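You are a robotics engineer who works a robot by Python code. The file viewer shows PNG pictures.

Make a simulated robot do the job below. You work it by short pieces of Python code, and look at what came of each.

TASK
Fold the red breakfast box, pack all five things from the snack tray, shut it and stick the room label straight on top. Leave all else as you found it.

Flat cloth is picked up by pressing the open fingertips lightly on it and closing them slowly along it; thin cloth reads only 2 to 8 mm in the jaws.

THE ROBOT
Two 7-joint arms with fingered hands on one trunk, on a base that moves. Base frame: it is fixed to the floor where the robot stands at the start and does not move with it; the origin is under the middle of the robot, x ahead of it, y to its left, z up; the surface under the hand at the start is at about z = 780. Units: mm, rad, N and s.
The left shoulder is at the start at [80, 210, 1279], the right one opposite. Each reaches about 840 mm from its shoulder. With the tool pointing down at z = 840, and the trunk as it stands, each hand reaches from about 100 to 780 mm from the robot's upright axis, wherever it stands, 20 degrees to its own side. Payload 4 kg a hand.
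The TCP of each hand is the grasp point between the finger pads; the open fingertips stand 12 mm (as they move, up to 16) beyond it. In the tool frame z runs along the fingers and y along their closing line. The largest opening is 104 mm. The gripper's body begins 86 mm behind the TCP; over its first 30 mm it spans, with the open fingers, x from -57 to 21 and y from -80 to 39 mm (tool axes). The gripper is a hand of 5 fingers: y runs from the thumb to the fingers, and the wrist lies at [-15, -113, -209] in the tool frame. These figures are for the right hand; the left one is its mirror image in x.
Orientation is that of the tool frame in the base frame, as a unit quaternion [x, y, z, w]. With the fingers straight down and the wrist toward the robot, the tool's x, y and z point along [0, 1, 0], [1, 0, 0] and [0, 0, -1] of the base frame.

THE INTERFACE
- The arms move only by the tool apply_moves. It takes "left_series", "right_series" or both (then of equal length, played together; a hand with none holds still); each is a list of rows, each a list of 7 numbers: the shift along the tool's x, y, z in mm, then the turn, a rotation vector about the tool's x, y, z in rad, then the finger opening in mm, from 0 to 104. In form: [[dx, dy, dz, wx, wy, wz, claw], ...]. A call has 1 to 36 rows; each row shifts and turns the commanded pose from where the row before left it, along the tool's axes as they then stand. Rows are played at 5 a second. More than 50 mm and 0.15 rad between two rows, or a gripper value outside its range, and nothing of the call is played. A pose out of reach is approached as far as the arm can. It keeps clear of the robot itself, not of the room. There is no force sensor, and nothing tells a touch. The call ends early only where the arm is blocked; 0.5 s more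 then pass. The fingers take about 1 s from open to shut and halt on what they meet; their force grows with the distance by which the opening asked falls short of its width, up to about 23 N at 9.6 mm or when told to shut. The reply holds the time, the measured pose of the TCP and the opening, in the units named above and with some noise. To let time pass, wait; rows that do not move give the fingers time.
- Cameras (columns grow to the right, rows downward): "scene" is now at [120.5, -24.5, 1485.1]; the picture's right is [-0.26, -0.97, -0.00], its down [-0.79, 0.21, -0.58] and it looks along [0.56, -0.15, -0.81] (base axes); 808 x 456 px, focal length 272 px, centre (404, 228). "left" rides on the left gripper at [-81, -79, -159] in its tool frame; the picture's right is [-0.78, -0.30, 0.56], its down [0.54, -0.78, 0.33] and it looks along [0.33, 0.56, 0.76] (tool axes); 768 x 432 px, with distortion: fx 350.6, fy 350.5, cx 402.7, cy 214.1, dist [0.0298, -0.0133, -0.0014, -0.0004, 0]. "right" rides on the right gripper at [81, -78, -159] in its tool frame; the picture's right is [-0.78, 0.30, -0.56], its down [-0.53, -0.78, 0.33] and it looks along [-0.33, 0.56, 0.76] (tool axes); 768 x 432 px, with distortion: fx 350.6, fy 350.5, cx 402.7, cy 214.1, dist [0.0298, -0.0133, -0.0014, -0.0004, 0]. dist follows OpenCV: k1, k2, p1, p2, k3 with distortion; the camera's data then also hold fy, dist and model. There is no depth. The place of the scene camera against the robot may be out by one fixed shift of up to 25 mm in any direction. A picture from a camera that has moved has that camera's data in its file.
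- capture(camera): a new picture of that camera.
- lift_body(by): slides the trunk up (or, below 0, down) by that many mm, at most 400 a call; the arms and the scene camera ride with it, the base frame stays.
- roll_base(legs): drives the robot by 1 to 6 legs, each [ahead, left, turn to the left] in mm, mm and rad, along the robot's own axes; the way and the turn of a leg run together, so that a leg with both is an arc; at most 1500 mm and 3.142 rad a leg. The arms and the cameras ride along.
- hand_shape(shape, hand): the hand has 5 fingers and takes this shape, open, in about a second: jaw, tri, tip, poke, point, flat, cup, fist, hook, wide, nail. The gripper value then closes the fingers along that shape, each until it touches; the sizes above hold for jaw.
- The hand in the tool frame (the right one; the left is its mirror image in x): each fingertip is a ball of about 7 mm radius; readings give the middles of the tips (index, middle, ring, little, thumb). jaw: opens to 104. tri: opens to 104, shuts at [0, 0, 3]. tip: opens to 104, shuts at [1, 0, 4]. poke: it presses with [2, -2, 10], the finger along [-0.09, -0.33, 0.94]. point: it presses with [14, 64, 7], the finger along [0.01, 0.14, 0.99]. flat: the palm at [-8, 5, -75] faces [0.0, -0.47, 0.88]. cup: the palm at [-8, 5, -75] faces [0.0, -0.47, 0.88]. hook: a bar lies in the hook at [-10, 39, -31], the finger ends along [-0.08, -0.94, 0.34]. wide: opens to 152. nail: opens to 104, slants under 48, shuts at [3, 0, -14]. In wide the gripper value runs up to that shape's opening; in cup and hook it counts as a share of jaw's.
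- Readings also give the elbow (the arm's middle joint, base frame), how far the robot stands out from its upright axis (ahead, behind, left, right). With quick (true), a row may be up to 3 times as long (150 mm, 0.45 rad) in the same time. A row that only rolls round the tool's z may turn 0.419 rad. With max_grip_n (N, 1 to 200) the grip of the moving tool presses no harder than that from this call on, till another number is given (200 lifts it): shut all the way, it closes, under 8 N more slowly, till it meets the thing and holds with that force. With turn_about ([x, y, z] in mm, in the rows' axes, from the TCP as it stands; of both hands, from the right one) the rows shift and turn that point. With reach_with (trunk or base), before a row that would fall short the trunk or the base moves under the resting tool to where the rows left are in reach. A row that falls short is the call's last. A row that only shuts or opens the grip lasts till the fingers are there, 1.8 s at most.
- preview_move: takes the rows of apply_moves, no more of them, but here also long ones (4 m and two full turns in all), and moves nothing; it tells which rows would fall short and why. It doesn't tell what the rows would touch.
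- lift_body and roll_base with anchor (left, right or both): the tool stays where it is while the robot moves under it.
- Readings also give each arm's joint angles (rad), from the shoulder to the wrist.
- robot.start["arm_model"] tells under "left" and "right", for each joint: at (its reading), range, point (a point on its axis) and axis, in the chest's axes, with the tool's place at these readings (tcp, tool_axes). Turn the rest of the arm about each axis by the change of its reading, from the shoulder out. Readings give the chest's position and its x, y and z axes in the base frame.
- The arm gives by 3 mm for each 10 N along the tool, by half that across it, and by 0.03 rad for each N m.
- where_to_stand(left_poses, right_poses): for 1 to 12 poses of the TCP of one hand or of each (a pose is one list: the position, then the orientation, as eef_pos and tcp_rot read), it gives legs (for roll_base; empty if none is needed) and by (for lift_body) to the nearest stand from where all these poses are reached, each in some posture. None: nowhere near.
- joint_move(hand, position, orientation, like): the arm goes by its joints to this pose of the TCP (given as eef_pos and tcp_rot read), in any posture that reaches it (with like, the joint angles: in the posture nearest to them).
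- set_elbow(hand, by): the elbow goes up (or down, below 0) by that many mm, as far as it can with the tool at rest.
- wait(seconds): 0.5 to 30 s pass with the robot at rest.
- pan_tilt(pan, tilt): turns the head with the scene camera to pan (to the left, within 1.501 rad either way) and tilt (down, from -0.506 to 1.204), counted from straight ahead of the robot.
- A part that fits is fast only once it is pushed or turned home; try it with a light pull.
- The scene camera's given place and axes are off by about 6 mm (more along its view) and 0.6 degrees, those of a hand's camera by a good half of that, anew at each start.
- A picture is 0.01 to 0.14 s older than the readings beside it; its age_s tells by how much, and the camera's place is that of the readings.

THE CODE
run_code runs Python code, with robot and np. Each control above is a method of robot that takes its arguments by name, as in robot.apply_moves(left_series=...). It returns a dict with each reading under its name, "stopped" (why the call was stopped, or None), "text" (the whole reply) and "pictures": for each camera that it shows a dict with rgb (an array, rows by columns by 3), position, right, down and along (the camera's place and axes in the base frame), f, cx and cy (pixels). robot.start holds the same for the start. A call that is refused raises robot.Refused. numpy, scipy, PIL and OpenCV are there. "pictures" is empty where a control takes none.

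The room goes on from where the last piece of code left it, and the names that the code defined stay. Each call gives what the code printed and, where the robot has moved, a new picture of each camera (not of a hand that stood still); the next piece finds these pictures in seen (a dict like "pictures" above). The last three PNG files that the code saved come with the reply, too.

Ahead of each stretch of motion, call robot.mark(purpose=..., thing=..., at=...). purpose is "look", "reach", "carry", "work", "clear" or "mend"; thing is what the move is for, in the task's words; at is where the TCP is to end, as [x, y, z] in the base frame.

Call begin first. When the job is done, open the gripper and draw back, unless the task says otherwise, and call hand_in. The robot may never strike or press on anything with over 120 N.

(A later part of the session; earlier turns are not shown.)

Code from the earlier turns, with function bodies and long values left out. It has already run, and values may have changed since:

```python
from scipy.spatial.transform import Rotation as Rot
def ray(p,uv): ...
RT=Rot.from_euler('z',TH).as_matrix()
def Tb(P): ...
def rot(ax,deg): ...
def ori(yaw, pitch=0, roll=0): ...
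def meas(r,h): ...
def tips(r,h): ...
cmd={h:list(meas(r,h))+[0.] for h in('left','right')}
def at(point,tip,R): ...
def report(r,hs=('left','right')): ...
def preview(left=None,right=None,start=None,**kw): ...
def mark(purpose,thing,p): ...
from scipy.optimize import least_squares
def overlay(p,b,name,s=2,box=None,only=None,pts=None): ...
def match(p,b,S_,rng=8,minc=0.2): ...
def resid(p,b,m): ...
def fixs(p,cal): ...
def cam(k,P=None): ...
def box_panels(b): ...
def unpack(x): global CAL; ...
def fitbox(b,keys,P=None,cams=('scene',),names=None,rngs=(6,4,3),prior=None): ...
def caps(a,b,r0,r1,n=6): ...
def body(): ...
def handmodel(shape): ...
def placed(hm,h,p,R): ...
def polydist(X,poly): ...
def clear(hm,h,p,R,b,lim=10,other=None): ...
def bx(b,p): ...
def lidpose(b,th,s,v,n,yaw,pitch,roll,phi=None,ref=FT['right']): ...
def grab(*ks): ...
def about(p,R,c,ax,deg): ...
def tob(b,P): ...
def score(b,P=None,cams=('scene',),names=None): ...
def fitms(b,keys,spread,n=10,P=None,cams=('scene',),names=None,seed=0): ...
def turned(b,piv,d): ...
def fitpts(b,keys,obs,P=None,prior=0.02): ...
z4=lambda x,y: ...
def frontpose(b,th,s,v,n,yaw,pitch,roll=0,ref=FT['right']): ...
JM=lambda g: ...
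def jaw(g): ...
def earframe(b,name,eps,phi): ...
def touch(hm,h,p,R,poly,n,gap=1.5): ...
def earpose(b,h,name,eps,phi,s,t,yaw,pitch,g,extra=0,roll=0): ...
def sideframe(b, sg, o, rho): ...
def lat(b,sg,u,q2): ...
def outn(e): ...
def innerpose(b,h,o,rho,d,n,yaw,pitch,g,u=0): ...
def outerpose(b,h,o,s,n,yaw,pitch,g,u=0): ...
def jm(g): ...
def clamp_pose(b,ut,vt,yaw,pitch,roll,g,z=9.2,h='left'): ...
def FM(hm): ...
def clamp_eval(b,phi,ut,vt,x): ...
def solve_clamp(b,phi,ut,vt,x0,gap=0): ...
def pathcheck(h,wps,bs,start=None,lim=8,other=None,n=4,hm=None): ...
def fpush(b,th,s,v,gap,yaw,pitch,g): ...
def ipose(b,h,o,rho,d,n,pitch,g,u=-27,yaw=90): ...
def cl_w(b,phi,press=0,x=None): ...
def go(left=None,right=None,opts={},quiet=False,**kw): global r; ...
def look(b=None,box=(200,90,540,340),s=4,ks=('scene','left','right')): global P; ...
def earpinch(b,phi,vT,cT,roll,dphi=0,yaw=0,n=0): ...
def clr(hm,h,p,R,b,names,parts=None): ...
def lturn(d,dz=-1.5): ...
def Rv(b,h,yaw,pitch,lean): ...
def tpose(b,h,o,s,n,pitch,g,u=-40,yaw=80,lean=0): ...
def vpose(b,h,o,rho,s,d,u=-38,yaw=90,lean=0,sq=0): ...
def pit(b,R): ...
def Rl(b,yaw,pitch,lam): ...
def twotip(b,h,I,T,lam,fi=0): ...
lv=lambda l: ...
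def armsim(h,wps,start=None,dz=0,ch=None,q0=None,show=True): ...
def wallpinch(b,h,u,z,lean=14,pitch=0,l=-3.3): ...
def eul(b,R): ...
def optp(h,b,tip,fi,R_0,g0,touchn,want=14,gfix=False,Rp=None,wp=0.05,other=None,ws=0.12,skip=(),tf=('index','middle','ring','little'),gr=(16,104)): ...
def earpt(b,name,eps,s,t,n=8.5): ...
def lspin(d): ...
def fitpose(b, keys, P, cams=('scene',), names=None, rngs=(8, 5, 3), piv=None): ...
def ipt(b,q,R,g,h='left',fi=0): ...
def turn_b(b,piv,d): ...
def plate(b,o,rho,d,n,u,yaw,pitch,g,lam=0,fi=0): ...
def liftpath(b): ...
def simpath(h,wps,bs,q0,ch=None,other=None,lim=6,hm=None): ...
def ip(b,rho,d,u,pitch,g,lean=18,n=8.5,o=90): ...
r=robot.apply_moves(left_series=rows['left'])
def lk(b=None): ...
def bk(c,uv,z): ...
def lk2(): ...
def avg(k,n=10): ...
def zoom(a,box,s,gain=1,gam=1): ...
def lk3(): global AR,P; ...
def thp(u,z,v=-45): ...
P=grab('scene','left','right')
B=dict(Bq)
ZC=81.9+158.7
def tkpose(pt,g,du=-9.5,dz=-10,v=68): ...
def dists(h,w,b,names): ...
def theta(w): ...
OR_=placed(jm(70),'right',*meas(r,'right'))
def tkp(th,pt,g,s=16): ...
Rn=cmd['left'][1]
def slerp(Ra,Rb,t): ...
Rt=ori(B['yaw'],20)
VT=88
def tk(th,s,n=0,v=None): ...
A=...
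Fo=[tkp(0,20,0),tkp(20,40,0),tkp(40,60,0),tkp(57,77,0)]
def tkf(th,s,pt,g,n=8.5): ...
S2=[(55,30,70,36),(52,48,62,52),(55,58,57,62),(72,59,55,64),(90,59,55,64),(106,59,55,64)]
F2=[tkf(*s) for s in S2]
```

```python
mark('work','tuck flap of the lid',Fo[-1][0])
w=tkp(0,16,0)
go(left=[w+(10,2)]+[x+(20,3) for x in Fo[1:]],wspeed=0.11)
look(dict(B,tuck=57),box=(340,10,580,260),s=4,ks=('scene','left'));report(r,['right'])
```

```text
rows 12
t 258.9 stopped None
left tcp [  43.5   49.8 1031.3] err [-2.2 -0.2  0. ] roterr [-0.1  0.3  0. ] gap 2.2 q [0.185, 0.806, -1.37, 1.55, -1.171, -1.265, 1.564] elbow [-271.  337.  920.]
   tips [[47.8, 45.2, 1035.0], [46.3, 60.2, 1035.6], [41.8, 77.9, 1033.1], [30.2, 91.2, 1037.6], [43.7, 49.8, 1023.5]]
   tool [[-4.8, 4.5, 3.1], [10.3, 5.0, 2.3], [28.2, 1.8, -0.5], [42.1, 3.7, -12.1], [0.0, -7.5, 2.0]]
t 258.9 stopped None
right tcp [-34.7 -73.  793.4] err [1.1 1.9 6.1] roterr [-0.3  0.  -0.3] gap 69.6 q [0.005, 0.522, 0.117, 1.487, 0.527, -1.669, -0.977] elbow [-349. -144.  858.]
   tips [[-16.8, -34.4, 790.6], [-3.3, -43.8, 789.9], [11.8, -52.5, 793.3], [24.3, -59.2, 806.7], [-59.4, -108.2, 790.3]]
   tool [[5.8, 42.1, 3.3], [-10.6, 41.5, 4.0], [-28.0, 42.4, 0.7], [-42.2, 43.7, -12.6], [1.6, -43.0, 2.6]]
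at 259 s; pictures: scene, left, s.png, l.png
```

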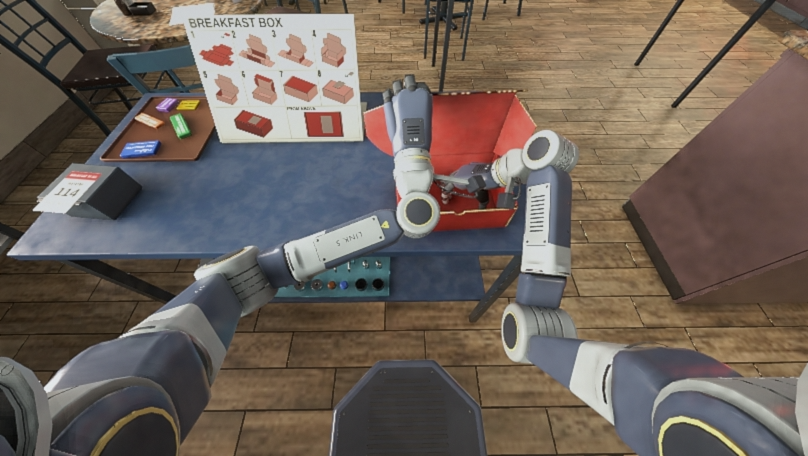

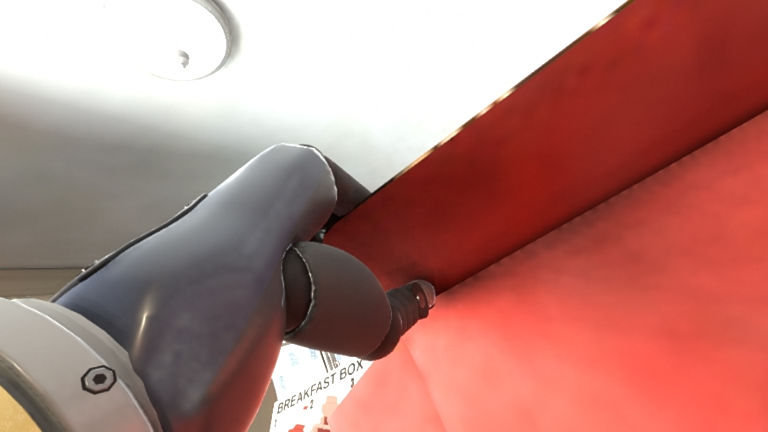

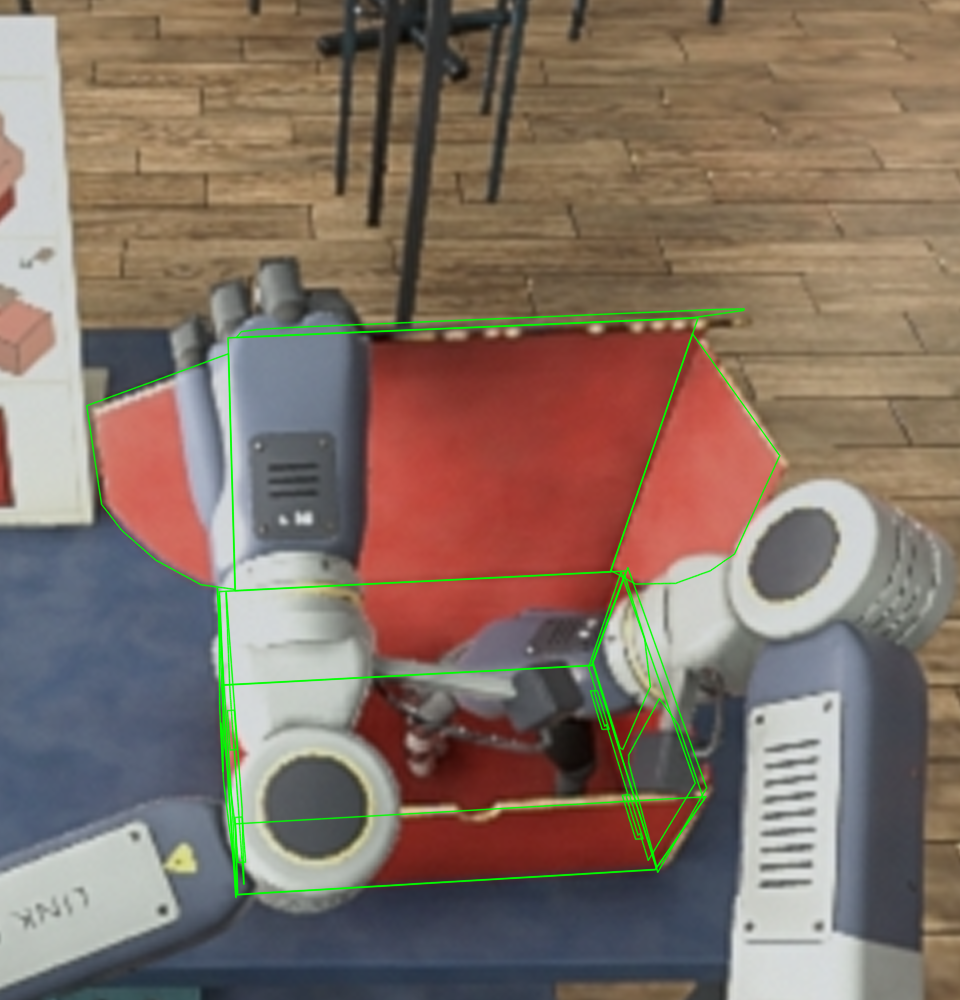

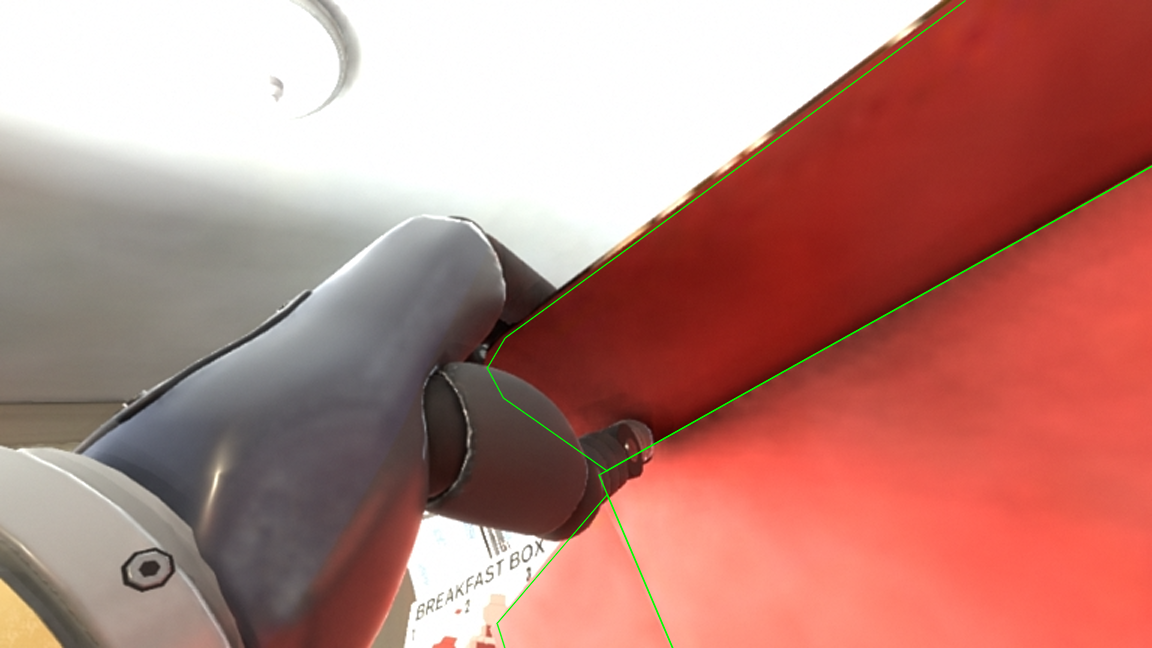

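```python
S2=[(48,26,70,30),(44,46,60,50),(46,58,54,62),(60,59,53,64),(76,59,53,64),(92,59,53,64),(108,59,53,64)]
F2=[tkf(*s) for s in S2]
mark('work','tuck flap of the lid',F2[-1][0])
go(left=[F2[0]+(12,2),F2[1]+(14,),F2[2]+(14,)]+[w+(12,) for w in F2[3:]])
look(dict(B,tuck=108),box=(340,10,580,260),s=4,ks=('scene','left'));report(r,['right'])
```

```text
rows 11
t 261.6 stopped None
left tcp [-25.8  45.7 989.2] err [-3.  -0.4  6.6] roterr [ 0.1 -0.9 -0.2] gap 65.9 q [0.127, 0.698, -1.292, 1.836, -0.817, -1.466, 1.19] elbow [-289.  320.  896.]
   tips [[1.6, 41.0, 1021.3], [2.1, 57.7, 1021.1], [-4.0, 74.1, 1022.0], [-13.9, 87.6, 1030.4], [-47.1, 44.6, 954.4]]
   tool [[-6.1, 41.9, 3.0], [10.6, 42.6, 4.2], [27.3, 40.2, -0.5], [41.3, 41.6, -12.9], [0.1, -40.7, 3.2]]
t 261.6 stopped None
right tcp [-34.4 -74.9 794.4] err [1.4 0.  7.1] roterr [-0.4 -0.1 -0.3] gap 69.6 q [0.005, 0.522, 0.115, 1.482, 0.527, -1.665, -0.979] elbow [-349. -144.  858.]
   tips [[-16.4, -36.3, 791.6], [-2.9, -45.7, 790.9], [12.1, -54.4, 794.3], [24.6, -61.1, 807.7], [-56.9, -109.5, 790.3]]
   tool [[5.8, 42.1, 3.3], [-10.6, 41.5, 4.0], [-28.0, 42.4, 0.7], [-42.2, 43.7, -12.6], [0.2, -41.4, 3.6]]
at 262 s; pictures: scene, left, s.png, l.png
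```

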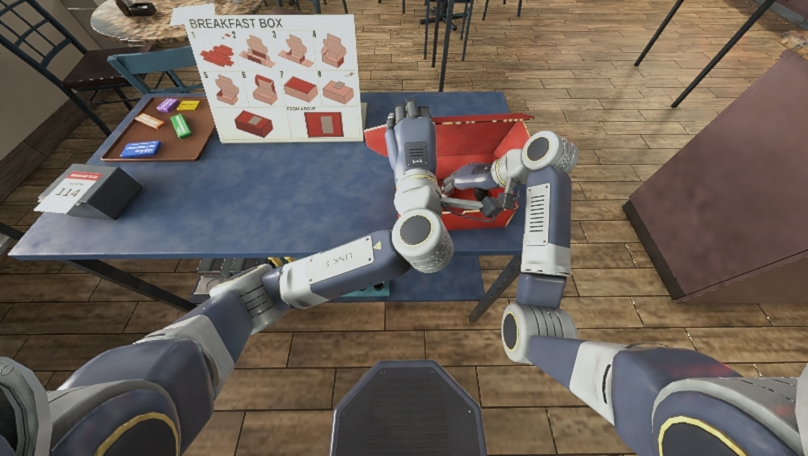

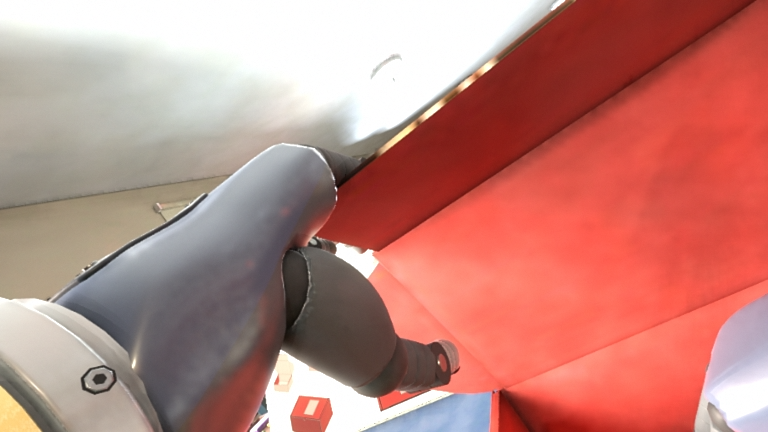

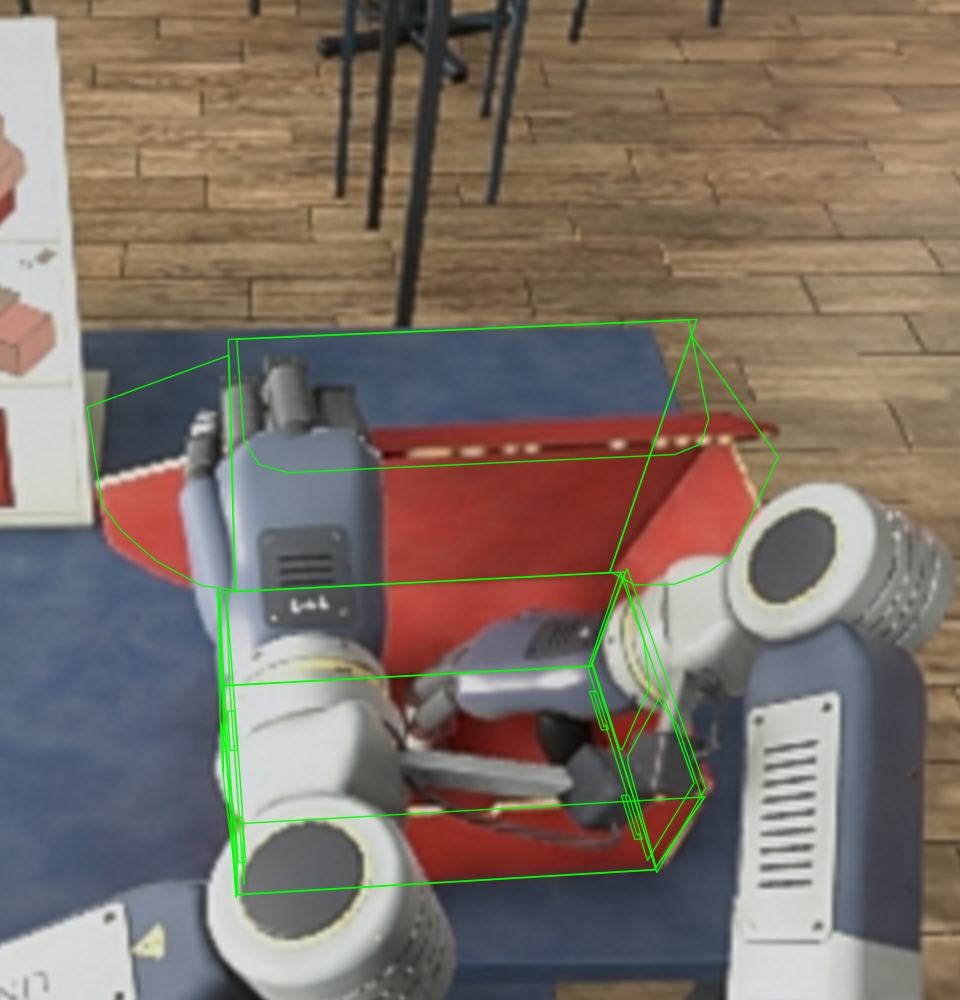

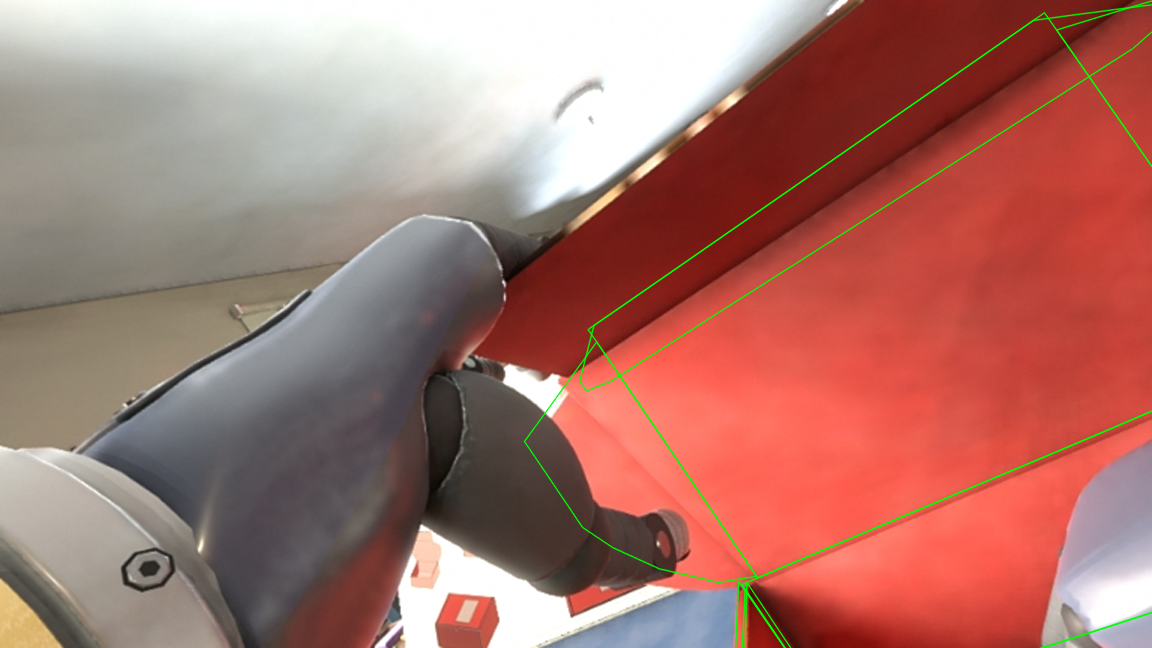

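```python
Bq=dict(B,lid=19,tuck=42)
Bq=fitbox(Bq,['lid','tuck','DL','DR','B'],P,('scene','left','right'),rngs=(10,6,4,3))
overlay(cam('scene',P),Bq,'s.png',5,box=(350,90,570,240));overlay(cam('left',P),Bq,'l.png',1.5);overlay(cam('right',P),Bq,'r.png',1.5)
print(clear(jm(70),'right',*meas(r,'right'),Bq,15));print(dists('left',(*meas(r,'left'),66),Bq,['tuck','lid','DL']))
print([tob(B,t).round(1).tolist() for t in tips(r,'left')],[tob(B,x).round().tolist() for x in box_panels(Bq)['tuck'][[7,4]]])
```

```text
{'lid': 4.7, 'tuck': 50.5, 'DL': -12.2, 'DR': 69.7, 'B': 101.2} [(218, np.float64(0.37)), (50, np.float64(1.09)), (90, np.float64(2.62))]
['middle/base 2', 'wrist/tuck 2', 'wrist/DR -1', 'middle/TABLE 4']
{'tuck': ('middle10', np.float64(-4.2)), 'lid': ('middle10', np.float64(-3.2)), 'DL': ('ring10', np.float64(8.7))}
[[21.2, 81.5, 240.0], [22.6, 98.2, 239.8], [17.5, 114.9, 240.7], [8.3, 129.0, 249.1], [-27.3, 87.9, 173.1]] [[22.0, 110.0, 233.0], [-47.0, 91.0, 263.0]]
at 262 s; pictures: s.png, l.png, r.png
```

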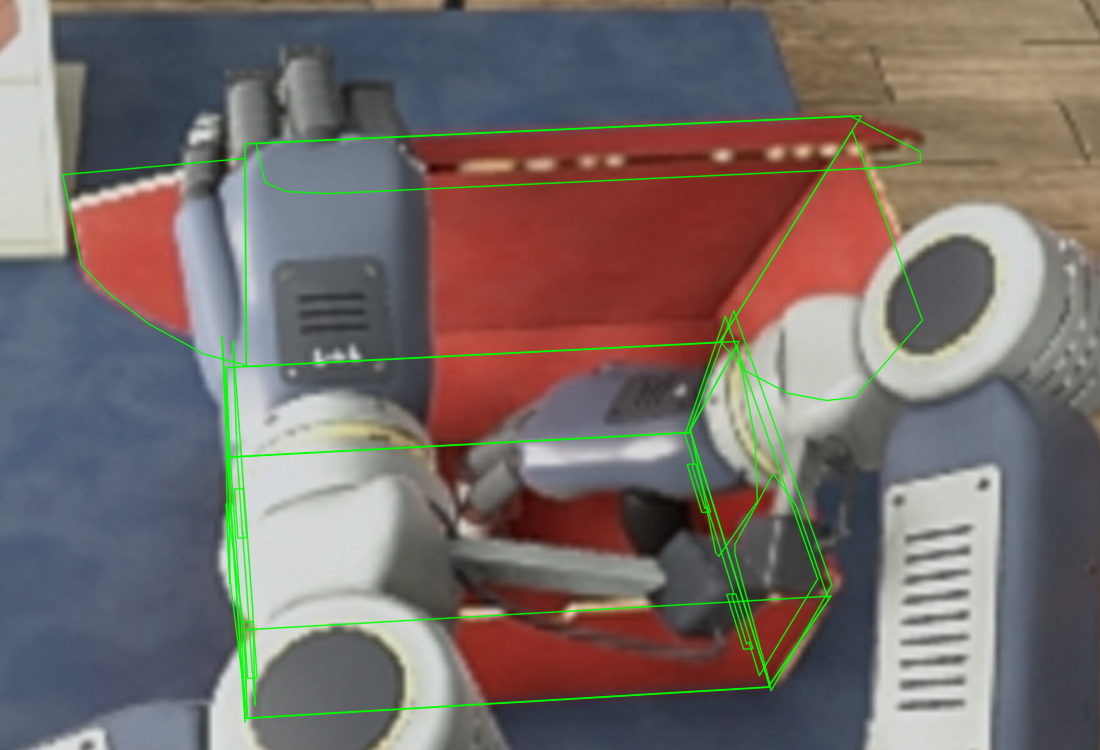

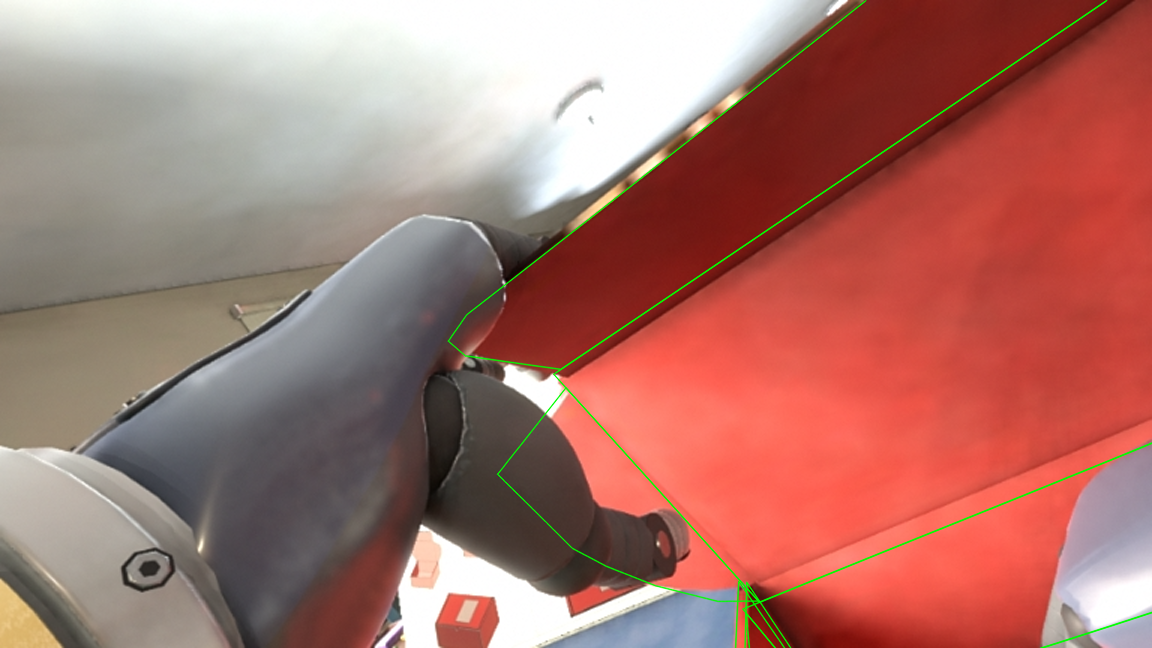

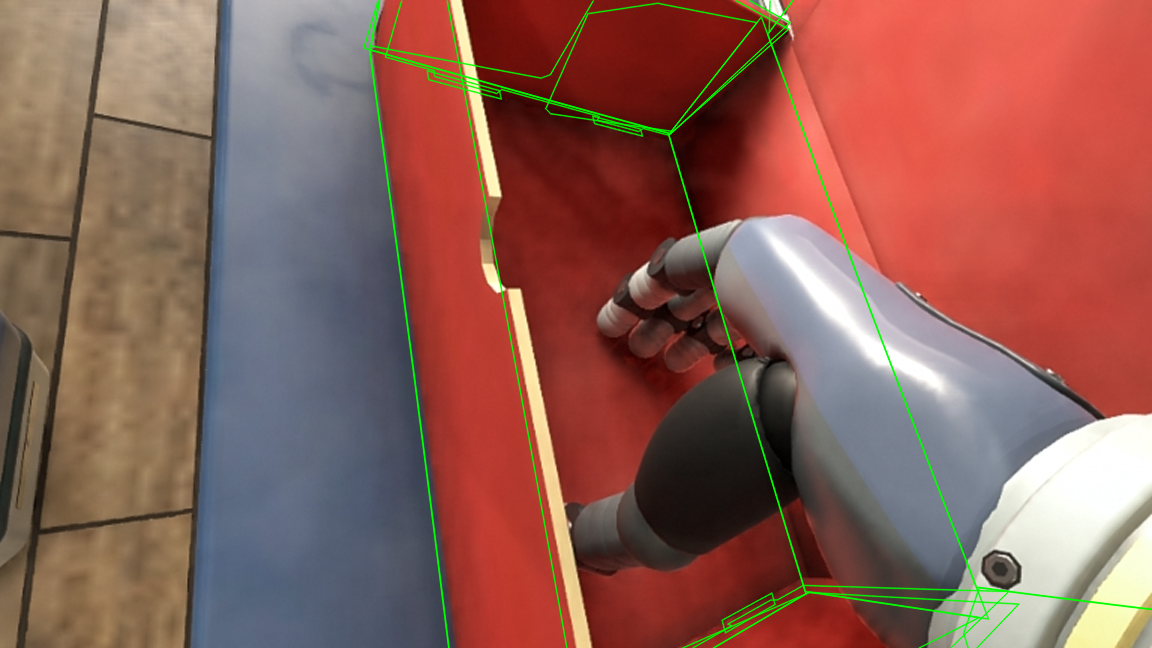

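```python
def lt(ph,th,s,n=0,v=None):
    a=np.radians(ph);c=np.radians(ph+th)
    return bx(B,(82.0-158.7*np.sin(a)-s*np.sin(c)+n*np.cos(c),80 if v is None else v,81.9+158.7*np.cos(a)+s*np.cos(c)+n*np.sin(c)))
def ltp(ph,th,pt,g,s=60,v=None):
    R=ori(B['yaw'],pt);return at(lt(ph,th,s,0,v),(0,0,3),R),R,g
w1=(cmd['left'][0]+[14,0,22],ori(B['yaw'],50),64)
w2=ltp(6,26,36,56,s=58,v=72)
print(tob(B,w1[0]).round(),tob(B,w2[0]).round())
mark('mend','tuck flap of the lid',w2[0])
go(left=[w1+(14,),w2+(18,)])
P=grab('scene','left','right')
Bq=fitbox(dict(B,lid=6,tuck=26),['lid','tuck','DL','DR'],P,('scene','left'),rngs=(12,8,5,3))
overlay(cam('scene',P),Bq,'s.png',4,box=(340,10,580,260));overlay(cam('left',P),Bq,'l.png',1.5)
```

```text
[ 11.  87. 223.] [ 33.  72. 291.]
rows 6
t 263.3 stopped None
left tcp [  14.5   31.5 1074.6] err [ 0.7 -0.6  2. ] roterr [ 0.  -0.2  0.1] gap 54.9 q [-0.113, 1.093, -0.855, 1.689, -0.25, -1.696, 0.89] elbow [-214.  260.  979.]
   tips [[45.2, 27.0, 1091.1], [44.7, 44.2, 1091.7], [41.0, 59.7, 1095.5], [35.5, 76.1, 1106.3], [-11.3, 30.4, 1051.0]]
   tool [[-6.3, 34.2, 4.6], [10.9, 35.0, 4.4], [26.6, 35.0, -0.3], [43.3, 37.7, -11.7], [0.3, -34.8, 3.8]]
{'lid': 2.3, 'tuck': 38.6, 'DL': 4.4, 'DR': 67.8} [(410, np.float64(0.62)), (28, np.float64(1.08))]
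at 263 s; pictures: scene, left, s.png, l.png
```

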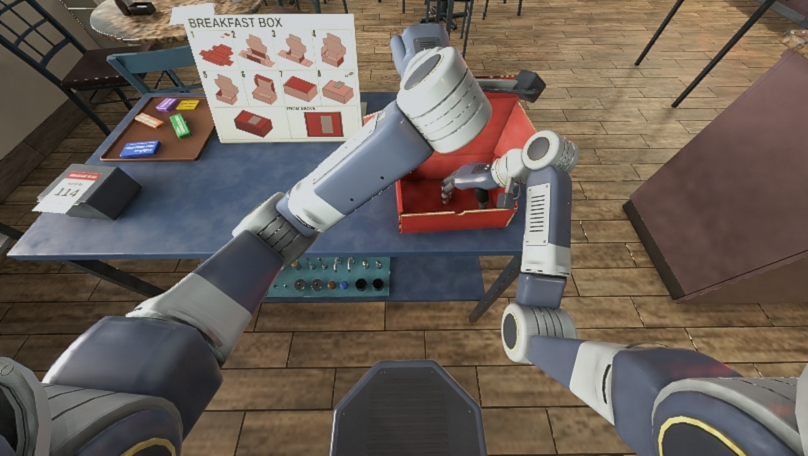

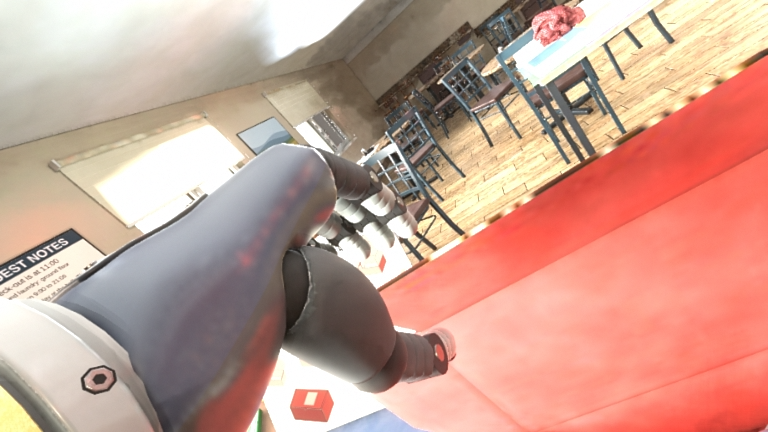

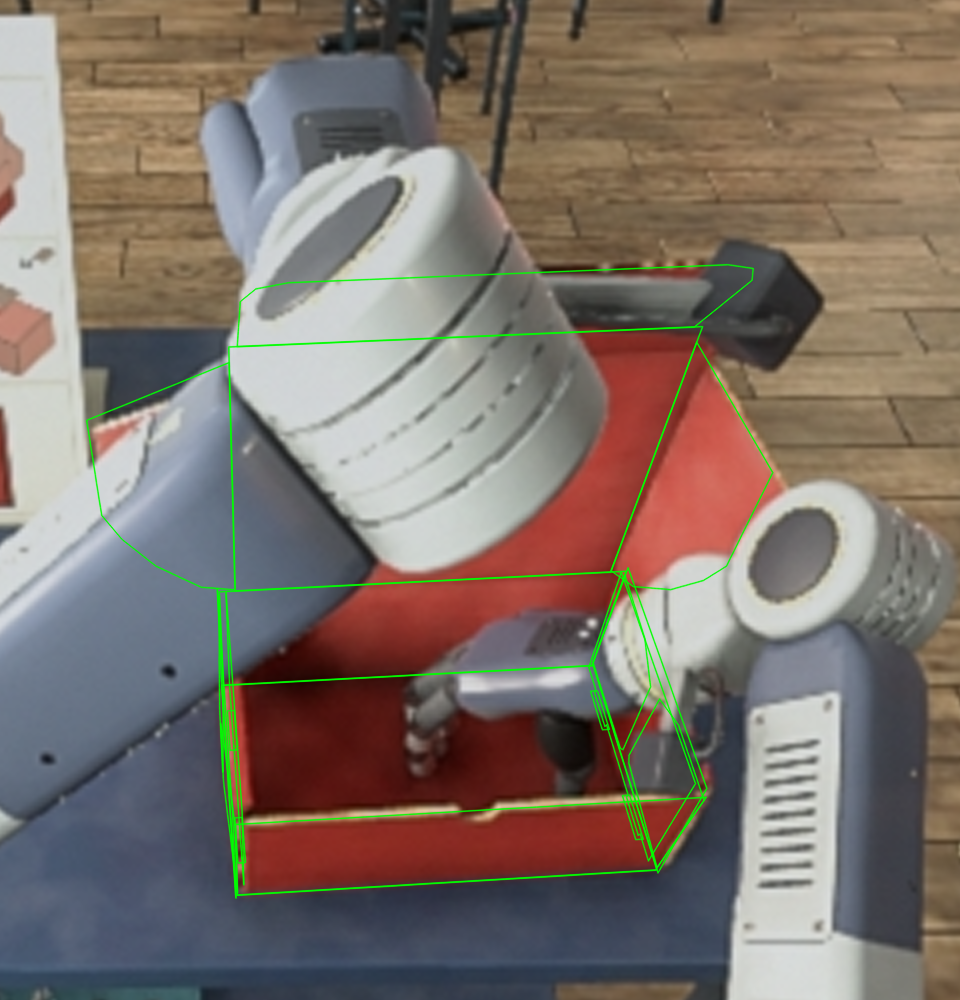

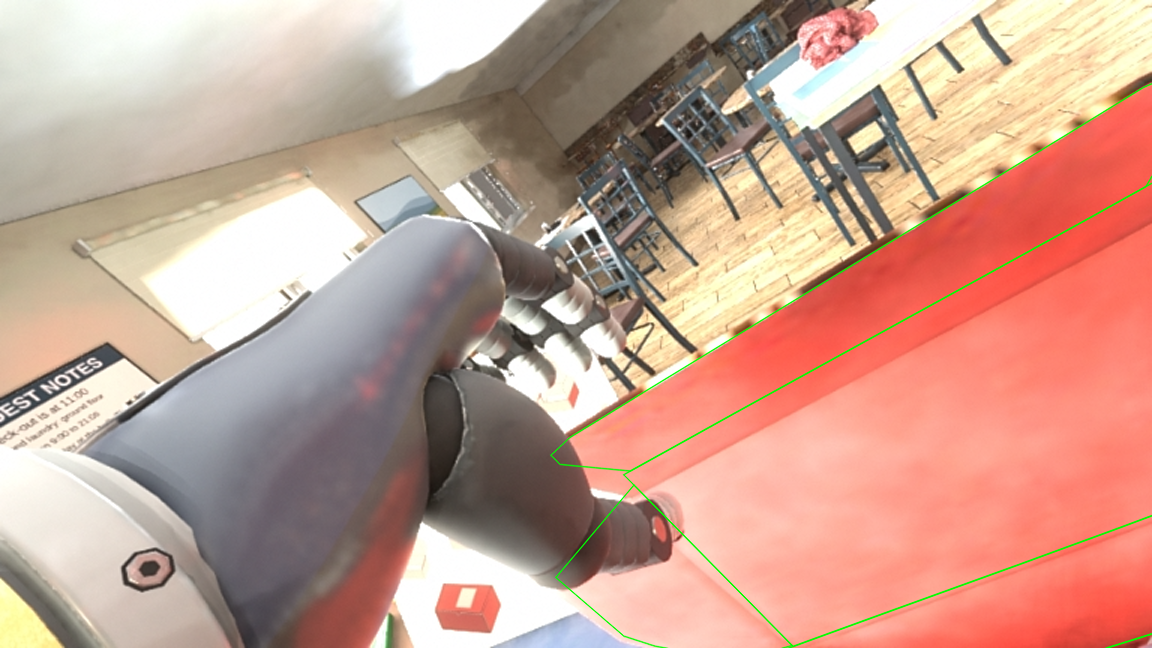

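```python
def linedist(c,uv,a,b):
    d=RT.T@ray(c,uv)[0];o=Tb(c['position']);n=np.cross(d,b-a);return (a-o)@n/np.linalg.norm(n)
cl=cam('left',P);cs=cam('scene',P)
def f(x):
    cr=[lt(x[0],x[1],0,0,v) for v in(-100,100)];ed=[lt(x[0],x[1],74.8,0,v) for v in(-100,100)]
    return [linedist(cl,np.array(uv)/1.5,*cr) for uv in[(720,460),(1150,222)]]+[linedist(cl,np.array(uv)/1.5,*ed) for uv in[(700,351),(1100,110)]]+[linedist(cs,(340+640/4,10+353/4),*cr),linedist(cs,(340+640/4,10+268/4),*ed)]
s=least_squares(f,[7,25]);print(s.x,s.fun.round(1))
```

```text
[ 8.62668335 22.48513522] [ 2.1 -1.6 -0.9  0.1 -0.6  0.8]
at 263 s; pictures: none, as the robot has not moved
```

```python
S3=[(8.6,22.5,36),(4,45,45),(0,70,55),(-5,95,64),(-9,118,70)]
F3=[ltp(ph,th,pt,0,s=60,v=84) for ph,th,pt in S3]
for w,s in zip(F3,S3): b=dict(B,lid=s[0],tuck=s[1]);print(tob(B,w[0]).round(),clear(jm(3),'left',w[0],w[1],b,15,OR_))
_=preview(left=F3)
```

```text
[ 26.  84. 293.] ['index/tuck -1']
[ 24.  84. 282.] ['middle/tuck -1']
[ 23.  84. 263.] ['middle/tuck -1']
[ 33.  84. 241.] ['middle/tuck -1', 'cam/OTHER 28']
[ 47.  84. 220.] ['thumb/tuck -3', 'cam/OTHER 1']
5 every row is in reach
left fingertips at the last pose, as now bent (base frame): [[536.0, -596.0, 1033.0], [541.0, -580.0, 1034.0], [542.0, -564.0, 1036.0], [537.0, -545.0, 1043.0], [514.0, -584.0, 969.0]]
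at 263 s; pictures: scene
```

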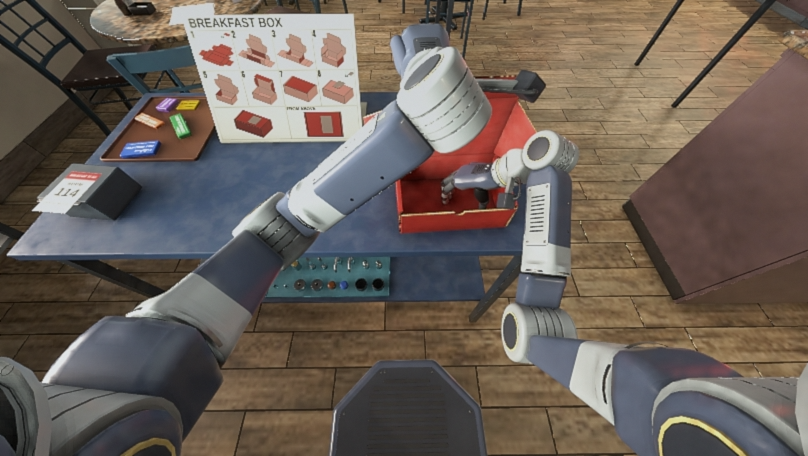

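```python
def ltp(ph,th,pt,g,s=60,v=None,sw=0):
    R=ori(B['yaw'],pt)@rot('y',-sw);return at(lt(ph,th,s,0,v),(0,0,3),R),R,g
F3=[ltp(ph,th,pt,0,s=61,v=80,sw=14) for ph,th,pt in S3]
ok=True
for w,s in zip(F3,S3):
    b=dict(B,lid=s[0],tuck=s[1]);c_=clear(jm(3),'left',w[0],w[1],b,15,OR_);print(tob(B,w[0]).round(),c_,tob(B,w[0]+w[1]@[15,-113,-209]).round())
    ok&=not any('OTHER' in x and float(x.split()[-1])<15 for x in c_)
if ok:
    mark('work','tuck flap of the lid',F3[-1][0])
    go(left=[(F3[0][0],F3[0][1],20,10,3),F3[0]+(10,2)]+[w+(12,) for w in F3[1:]])
    look(dict(B,lid=-9,tuck=118),box=(340,10,580,260),s=4,ks=('scene','left'));report(r,['right'])
```

```text
[ 25.  81. 293.] ['index/tuck -2'] [-183.  146.  388.]
[ 23.  81. 282.] ['middle/tuck -1'] [-198.  146.  343.]
[ 22.  81. 263.] ['middle/tuck -2'] [-206.  146.  285.]
[ 32.  81. 241.] ['middle/tuck -2'] [-196.  146.  227.]
[ 46.  81. 220.] ['middle/tuck -3', 'cam/OTHER 40'] [-179.  146.  182.]
rows 12
t 267.0 stopped None
left tcp [  22.7   41.2 1012.8] err [-4.1 -0.4 11.7] roterr [ 0.5 -2.1  0.2] gap 0.0 q [0.286, 0.497, -1.164, 1.695, -1.283, -0.792, 1.552] elbow [-354.  331.  861.]
   tips [[27.9, 38.5, 1016.7], [30.6, 50.6, 1019.7], [30.9, 67.3, 1018.3], [19.2, 85.9, 1015.2], [23.3, 41.3, 1003.7]]
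   tool [[-2.0, 5.3, 4.2], [10.1, 9.1, 3.6], [26.7, 8.0, 1.2], [43.2, 1.7, -12.3], [0.8, -8.5, 3.2]]
t 267.0 stopped None
right tcp [-34.6 -75.2 794.4] err [ 1.2 -0.3  7.1] roterr [-0.3  0.  -0.3] gap 69.6 q [0.003, 0.525, 0.115, 1.482, 0.525, -1.667, -0.977] elbow [-349. -143.  858.]
   tips [[-16.6, -36.6, 791.6], [-3.1, -46.0, 790.9], [11.9, -54.7, 794.3], [24.4, -61.4, 807.7], [-56.9, -110.0, 791.1]]
   tool [[5.8, 42.1, 3.3], [-10.6, 41.5, 4.0], [-28.0, 42.4, 0.7], [-42.2, 43.7, -12.6], [-0.1, -41.4, 2.8]]
at 267 s; pictures: scene, left, s.png, l.png
```

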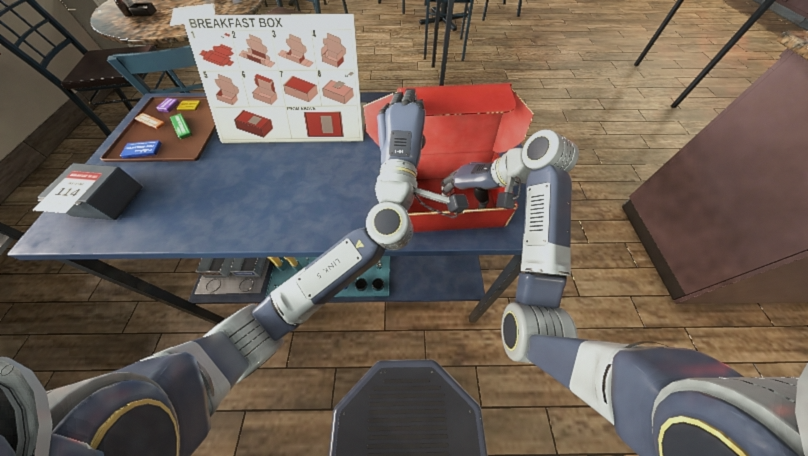

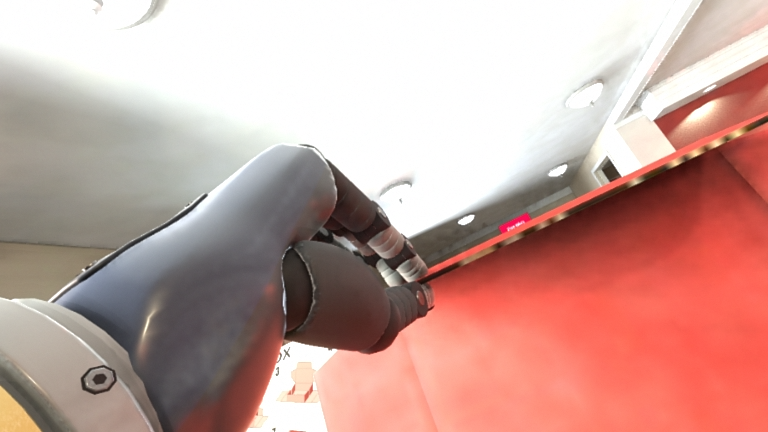

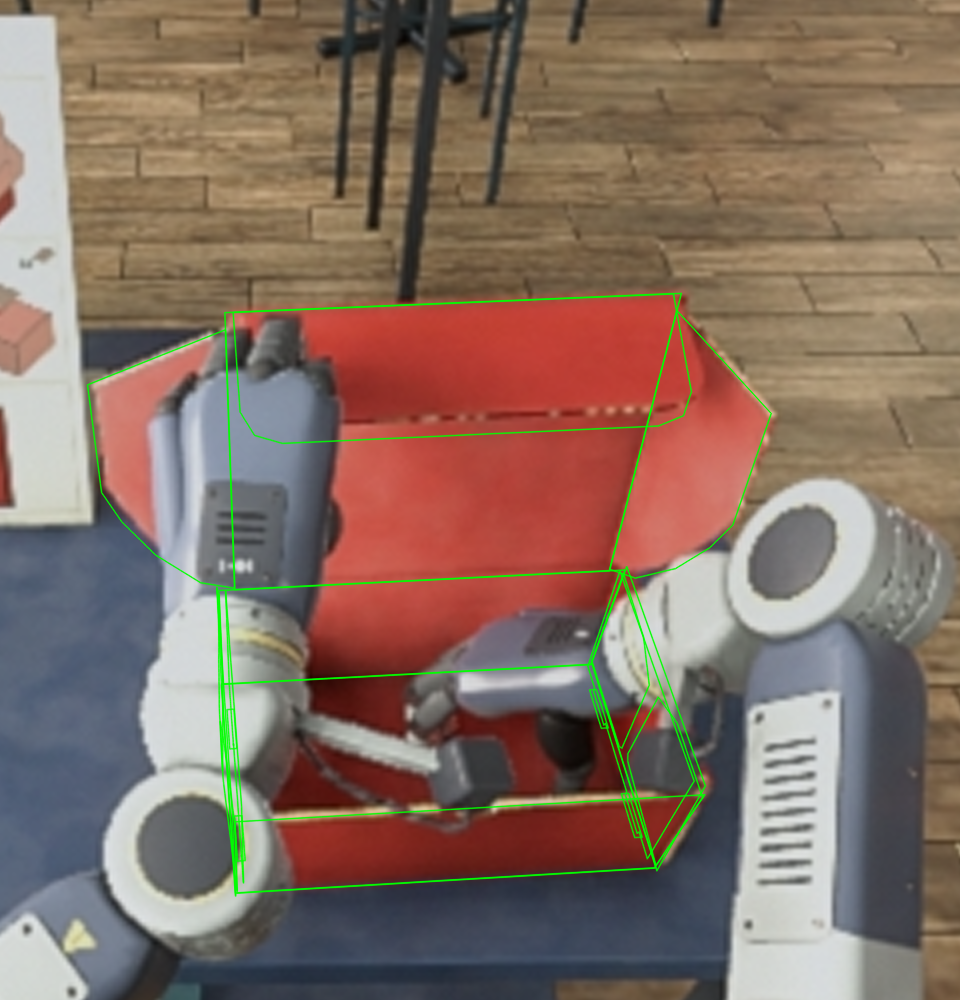

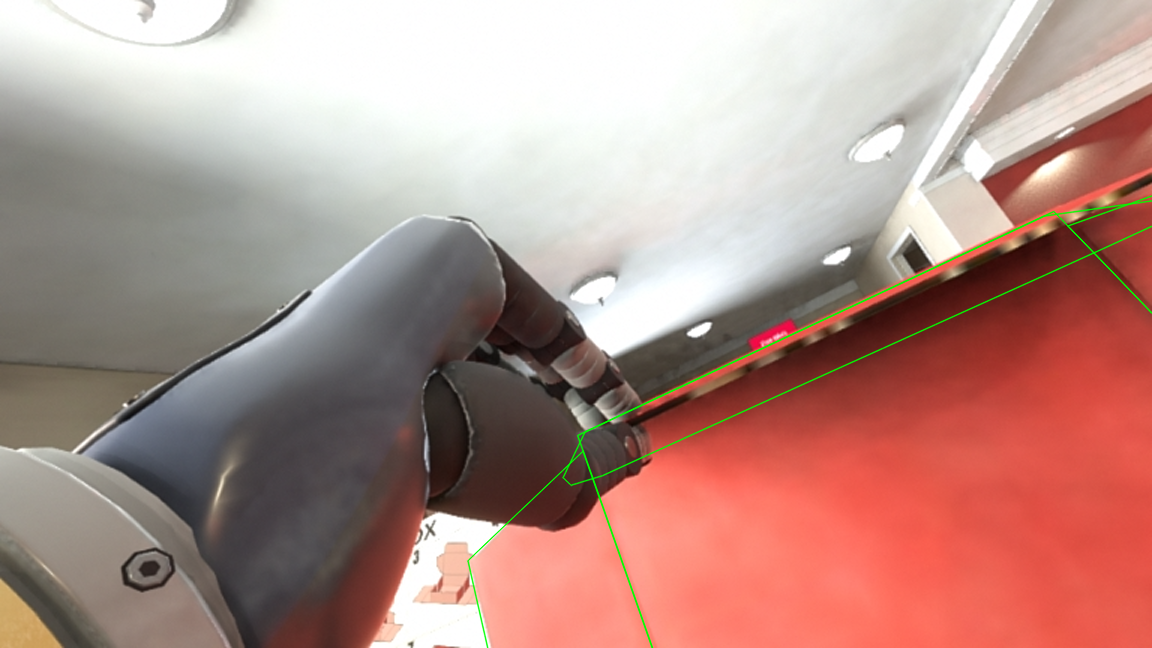

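```python
def Rd(b,h,psi,tau):
    # tool z heads psi (mirrored for the right hand), tau below level; the closing line is level, fingers outside
    sg=1 if h=='left' else -1;a=np.radians(sg*psi);t=np.radians(tau)
    z=np.array([np.cos(a)*np.cos(t),np.sin(a)*np.cos(t),-np.sin(t)]);y=sg*np.array([-np.sin(a),np.cos(a),0])
    return rot('z',b['yaw'])@np.c_[np.cross(y,z),y,z]
def dpt(b,h,ph,th,a,c,n=0):
    sg=1 if h=='left' else -1;t=np.radians(th);p=np.radians(ph)
    dep=a*np.sin(t)-n*np.cos(t);v=114.3+a*np.cos(t)+n*np.sin(t)
    return bx(b,(82.0-c*np.sin(p)-dep*np.cos(p),sg*v,81.9+c*np.cos(p)-dep*np.sin(p)))
def dpose(b,h,ph,th,psi,tau,g,a=58,c=102,back=0):
    R=Rd(b,h,psi,tau);return at(dpt(b,h,ph,th,a,c),(0,0,3+back),R),R,g
rel=[ltp(-8,98,68,0,61,80,14),ltp(-5,78,62,50,61,80,14),ltp(-3,66,60,56,66,135,20)]
pre=dpose(B,'left',0,0,-62,30,56,back=48)
mid=(bx(B,(22,190,235)),slerp(rel[-1][1],pre[1],0.55),56)
bs=[dict(B,lid=-8,tuck=98),dict(B,lid=-3,tuck=60)]+[dict(B,lid=0,tuck=57)]*3
pathcheck('left',rel+[mid,pre],bs,lim=8,other=OR_,n=3)
```

```text
0 0.33 ['ring/tuck -8']
    0 0.67 ['index/tuck -8']
0 [  21.   41. 1021.] 0 ['middle/tuck -3'] ik 0.0 [ 0.27  0.53 -1.14  1.75 -1.09 -0.83  1.4 ]
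    1 0.33 ['index/tuck -9']
    1 0.67 ['index/tuck -4']
1 [  15.   41. 1040.] 50 [] ik 0.0 [ 0.22  0.62 -1.1   1.83 -0.81 -0.97  1.21]
2 [   6.   96. 1053.] 56 [] ik 0.0 [ 0.55  0.59 -1.18  2.   -0.52 -0.8   1.08]
3 [  -4.  149. 1016.] 56 [] ik 0.0 [ 0.68  0.53 -1.03  2.08 -0.01 -1.    1.21]
4 [ 34. 173. 991.] 56 [] ik 0.0 [ 0.65  0.65 -0.84  1.87  0.43 -1.1   1.39]
at 267 s; pictures: none, as the robot has not moved
```

```python
mark('reach','left dust flap of the lid',pre[0])
go(left=[rel[0]+(12,),rel[1]+(12,2),rel[2]+(25,),mid+(30,),pre+(30,)])
P=grab('scene','left','right')
Bq=fitbox(dict(B,lid=0,tuck=57,DR=65),['lid','tuck','DL','DR'],P,('scene','left'),rngs=(12,8,5,3))
overlay(cam('scene',P),Bq,'s.png',4,box=(340,10,580,260));overlay(cam('left',P),Bq,'l.png',1.5)
```

```text
rows 16
t 270.7 stopped None
left tcp [ 33.6 171.7 992. ] err [-0.8 -1.1  1.3] roterr [-0.4  0.  -0.1] gap 55.3 q [0.607, 0.618, -0.768, 1.892, 0.417, -1.129, 1.36] elbow [-352.  381.  875.]
   tips [[67.4, 183.8, 995.5], [62.2, 192.2, 980.1], [56.3, 201.4, 968.0], [50.4, 218.0, 961.5], [4.3, 151.0, 990.6]]
   tool [[-6.7, 35.2, 4.3], [11.6, 35.2, 3.4], [27.5, 34.9, -0.1], [41.7, 38.5, -11.8], [0.1, -35.7, 3.0]]
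{'lid': -0.4, 'tuck': 57.8, 'DL': 3.5, 'DR': 64.4} [(569, np.float64(0.62)), (102, np.float64(1.12))]
at 271 s; pictures: scene, left, s.png, l.png
```

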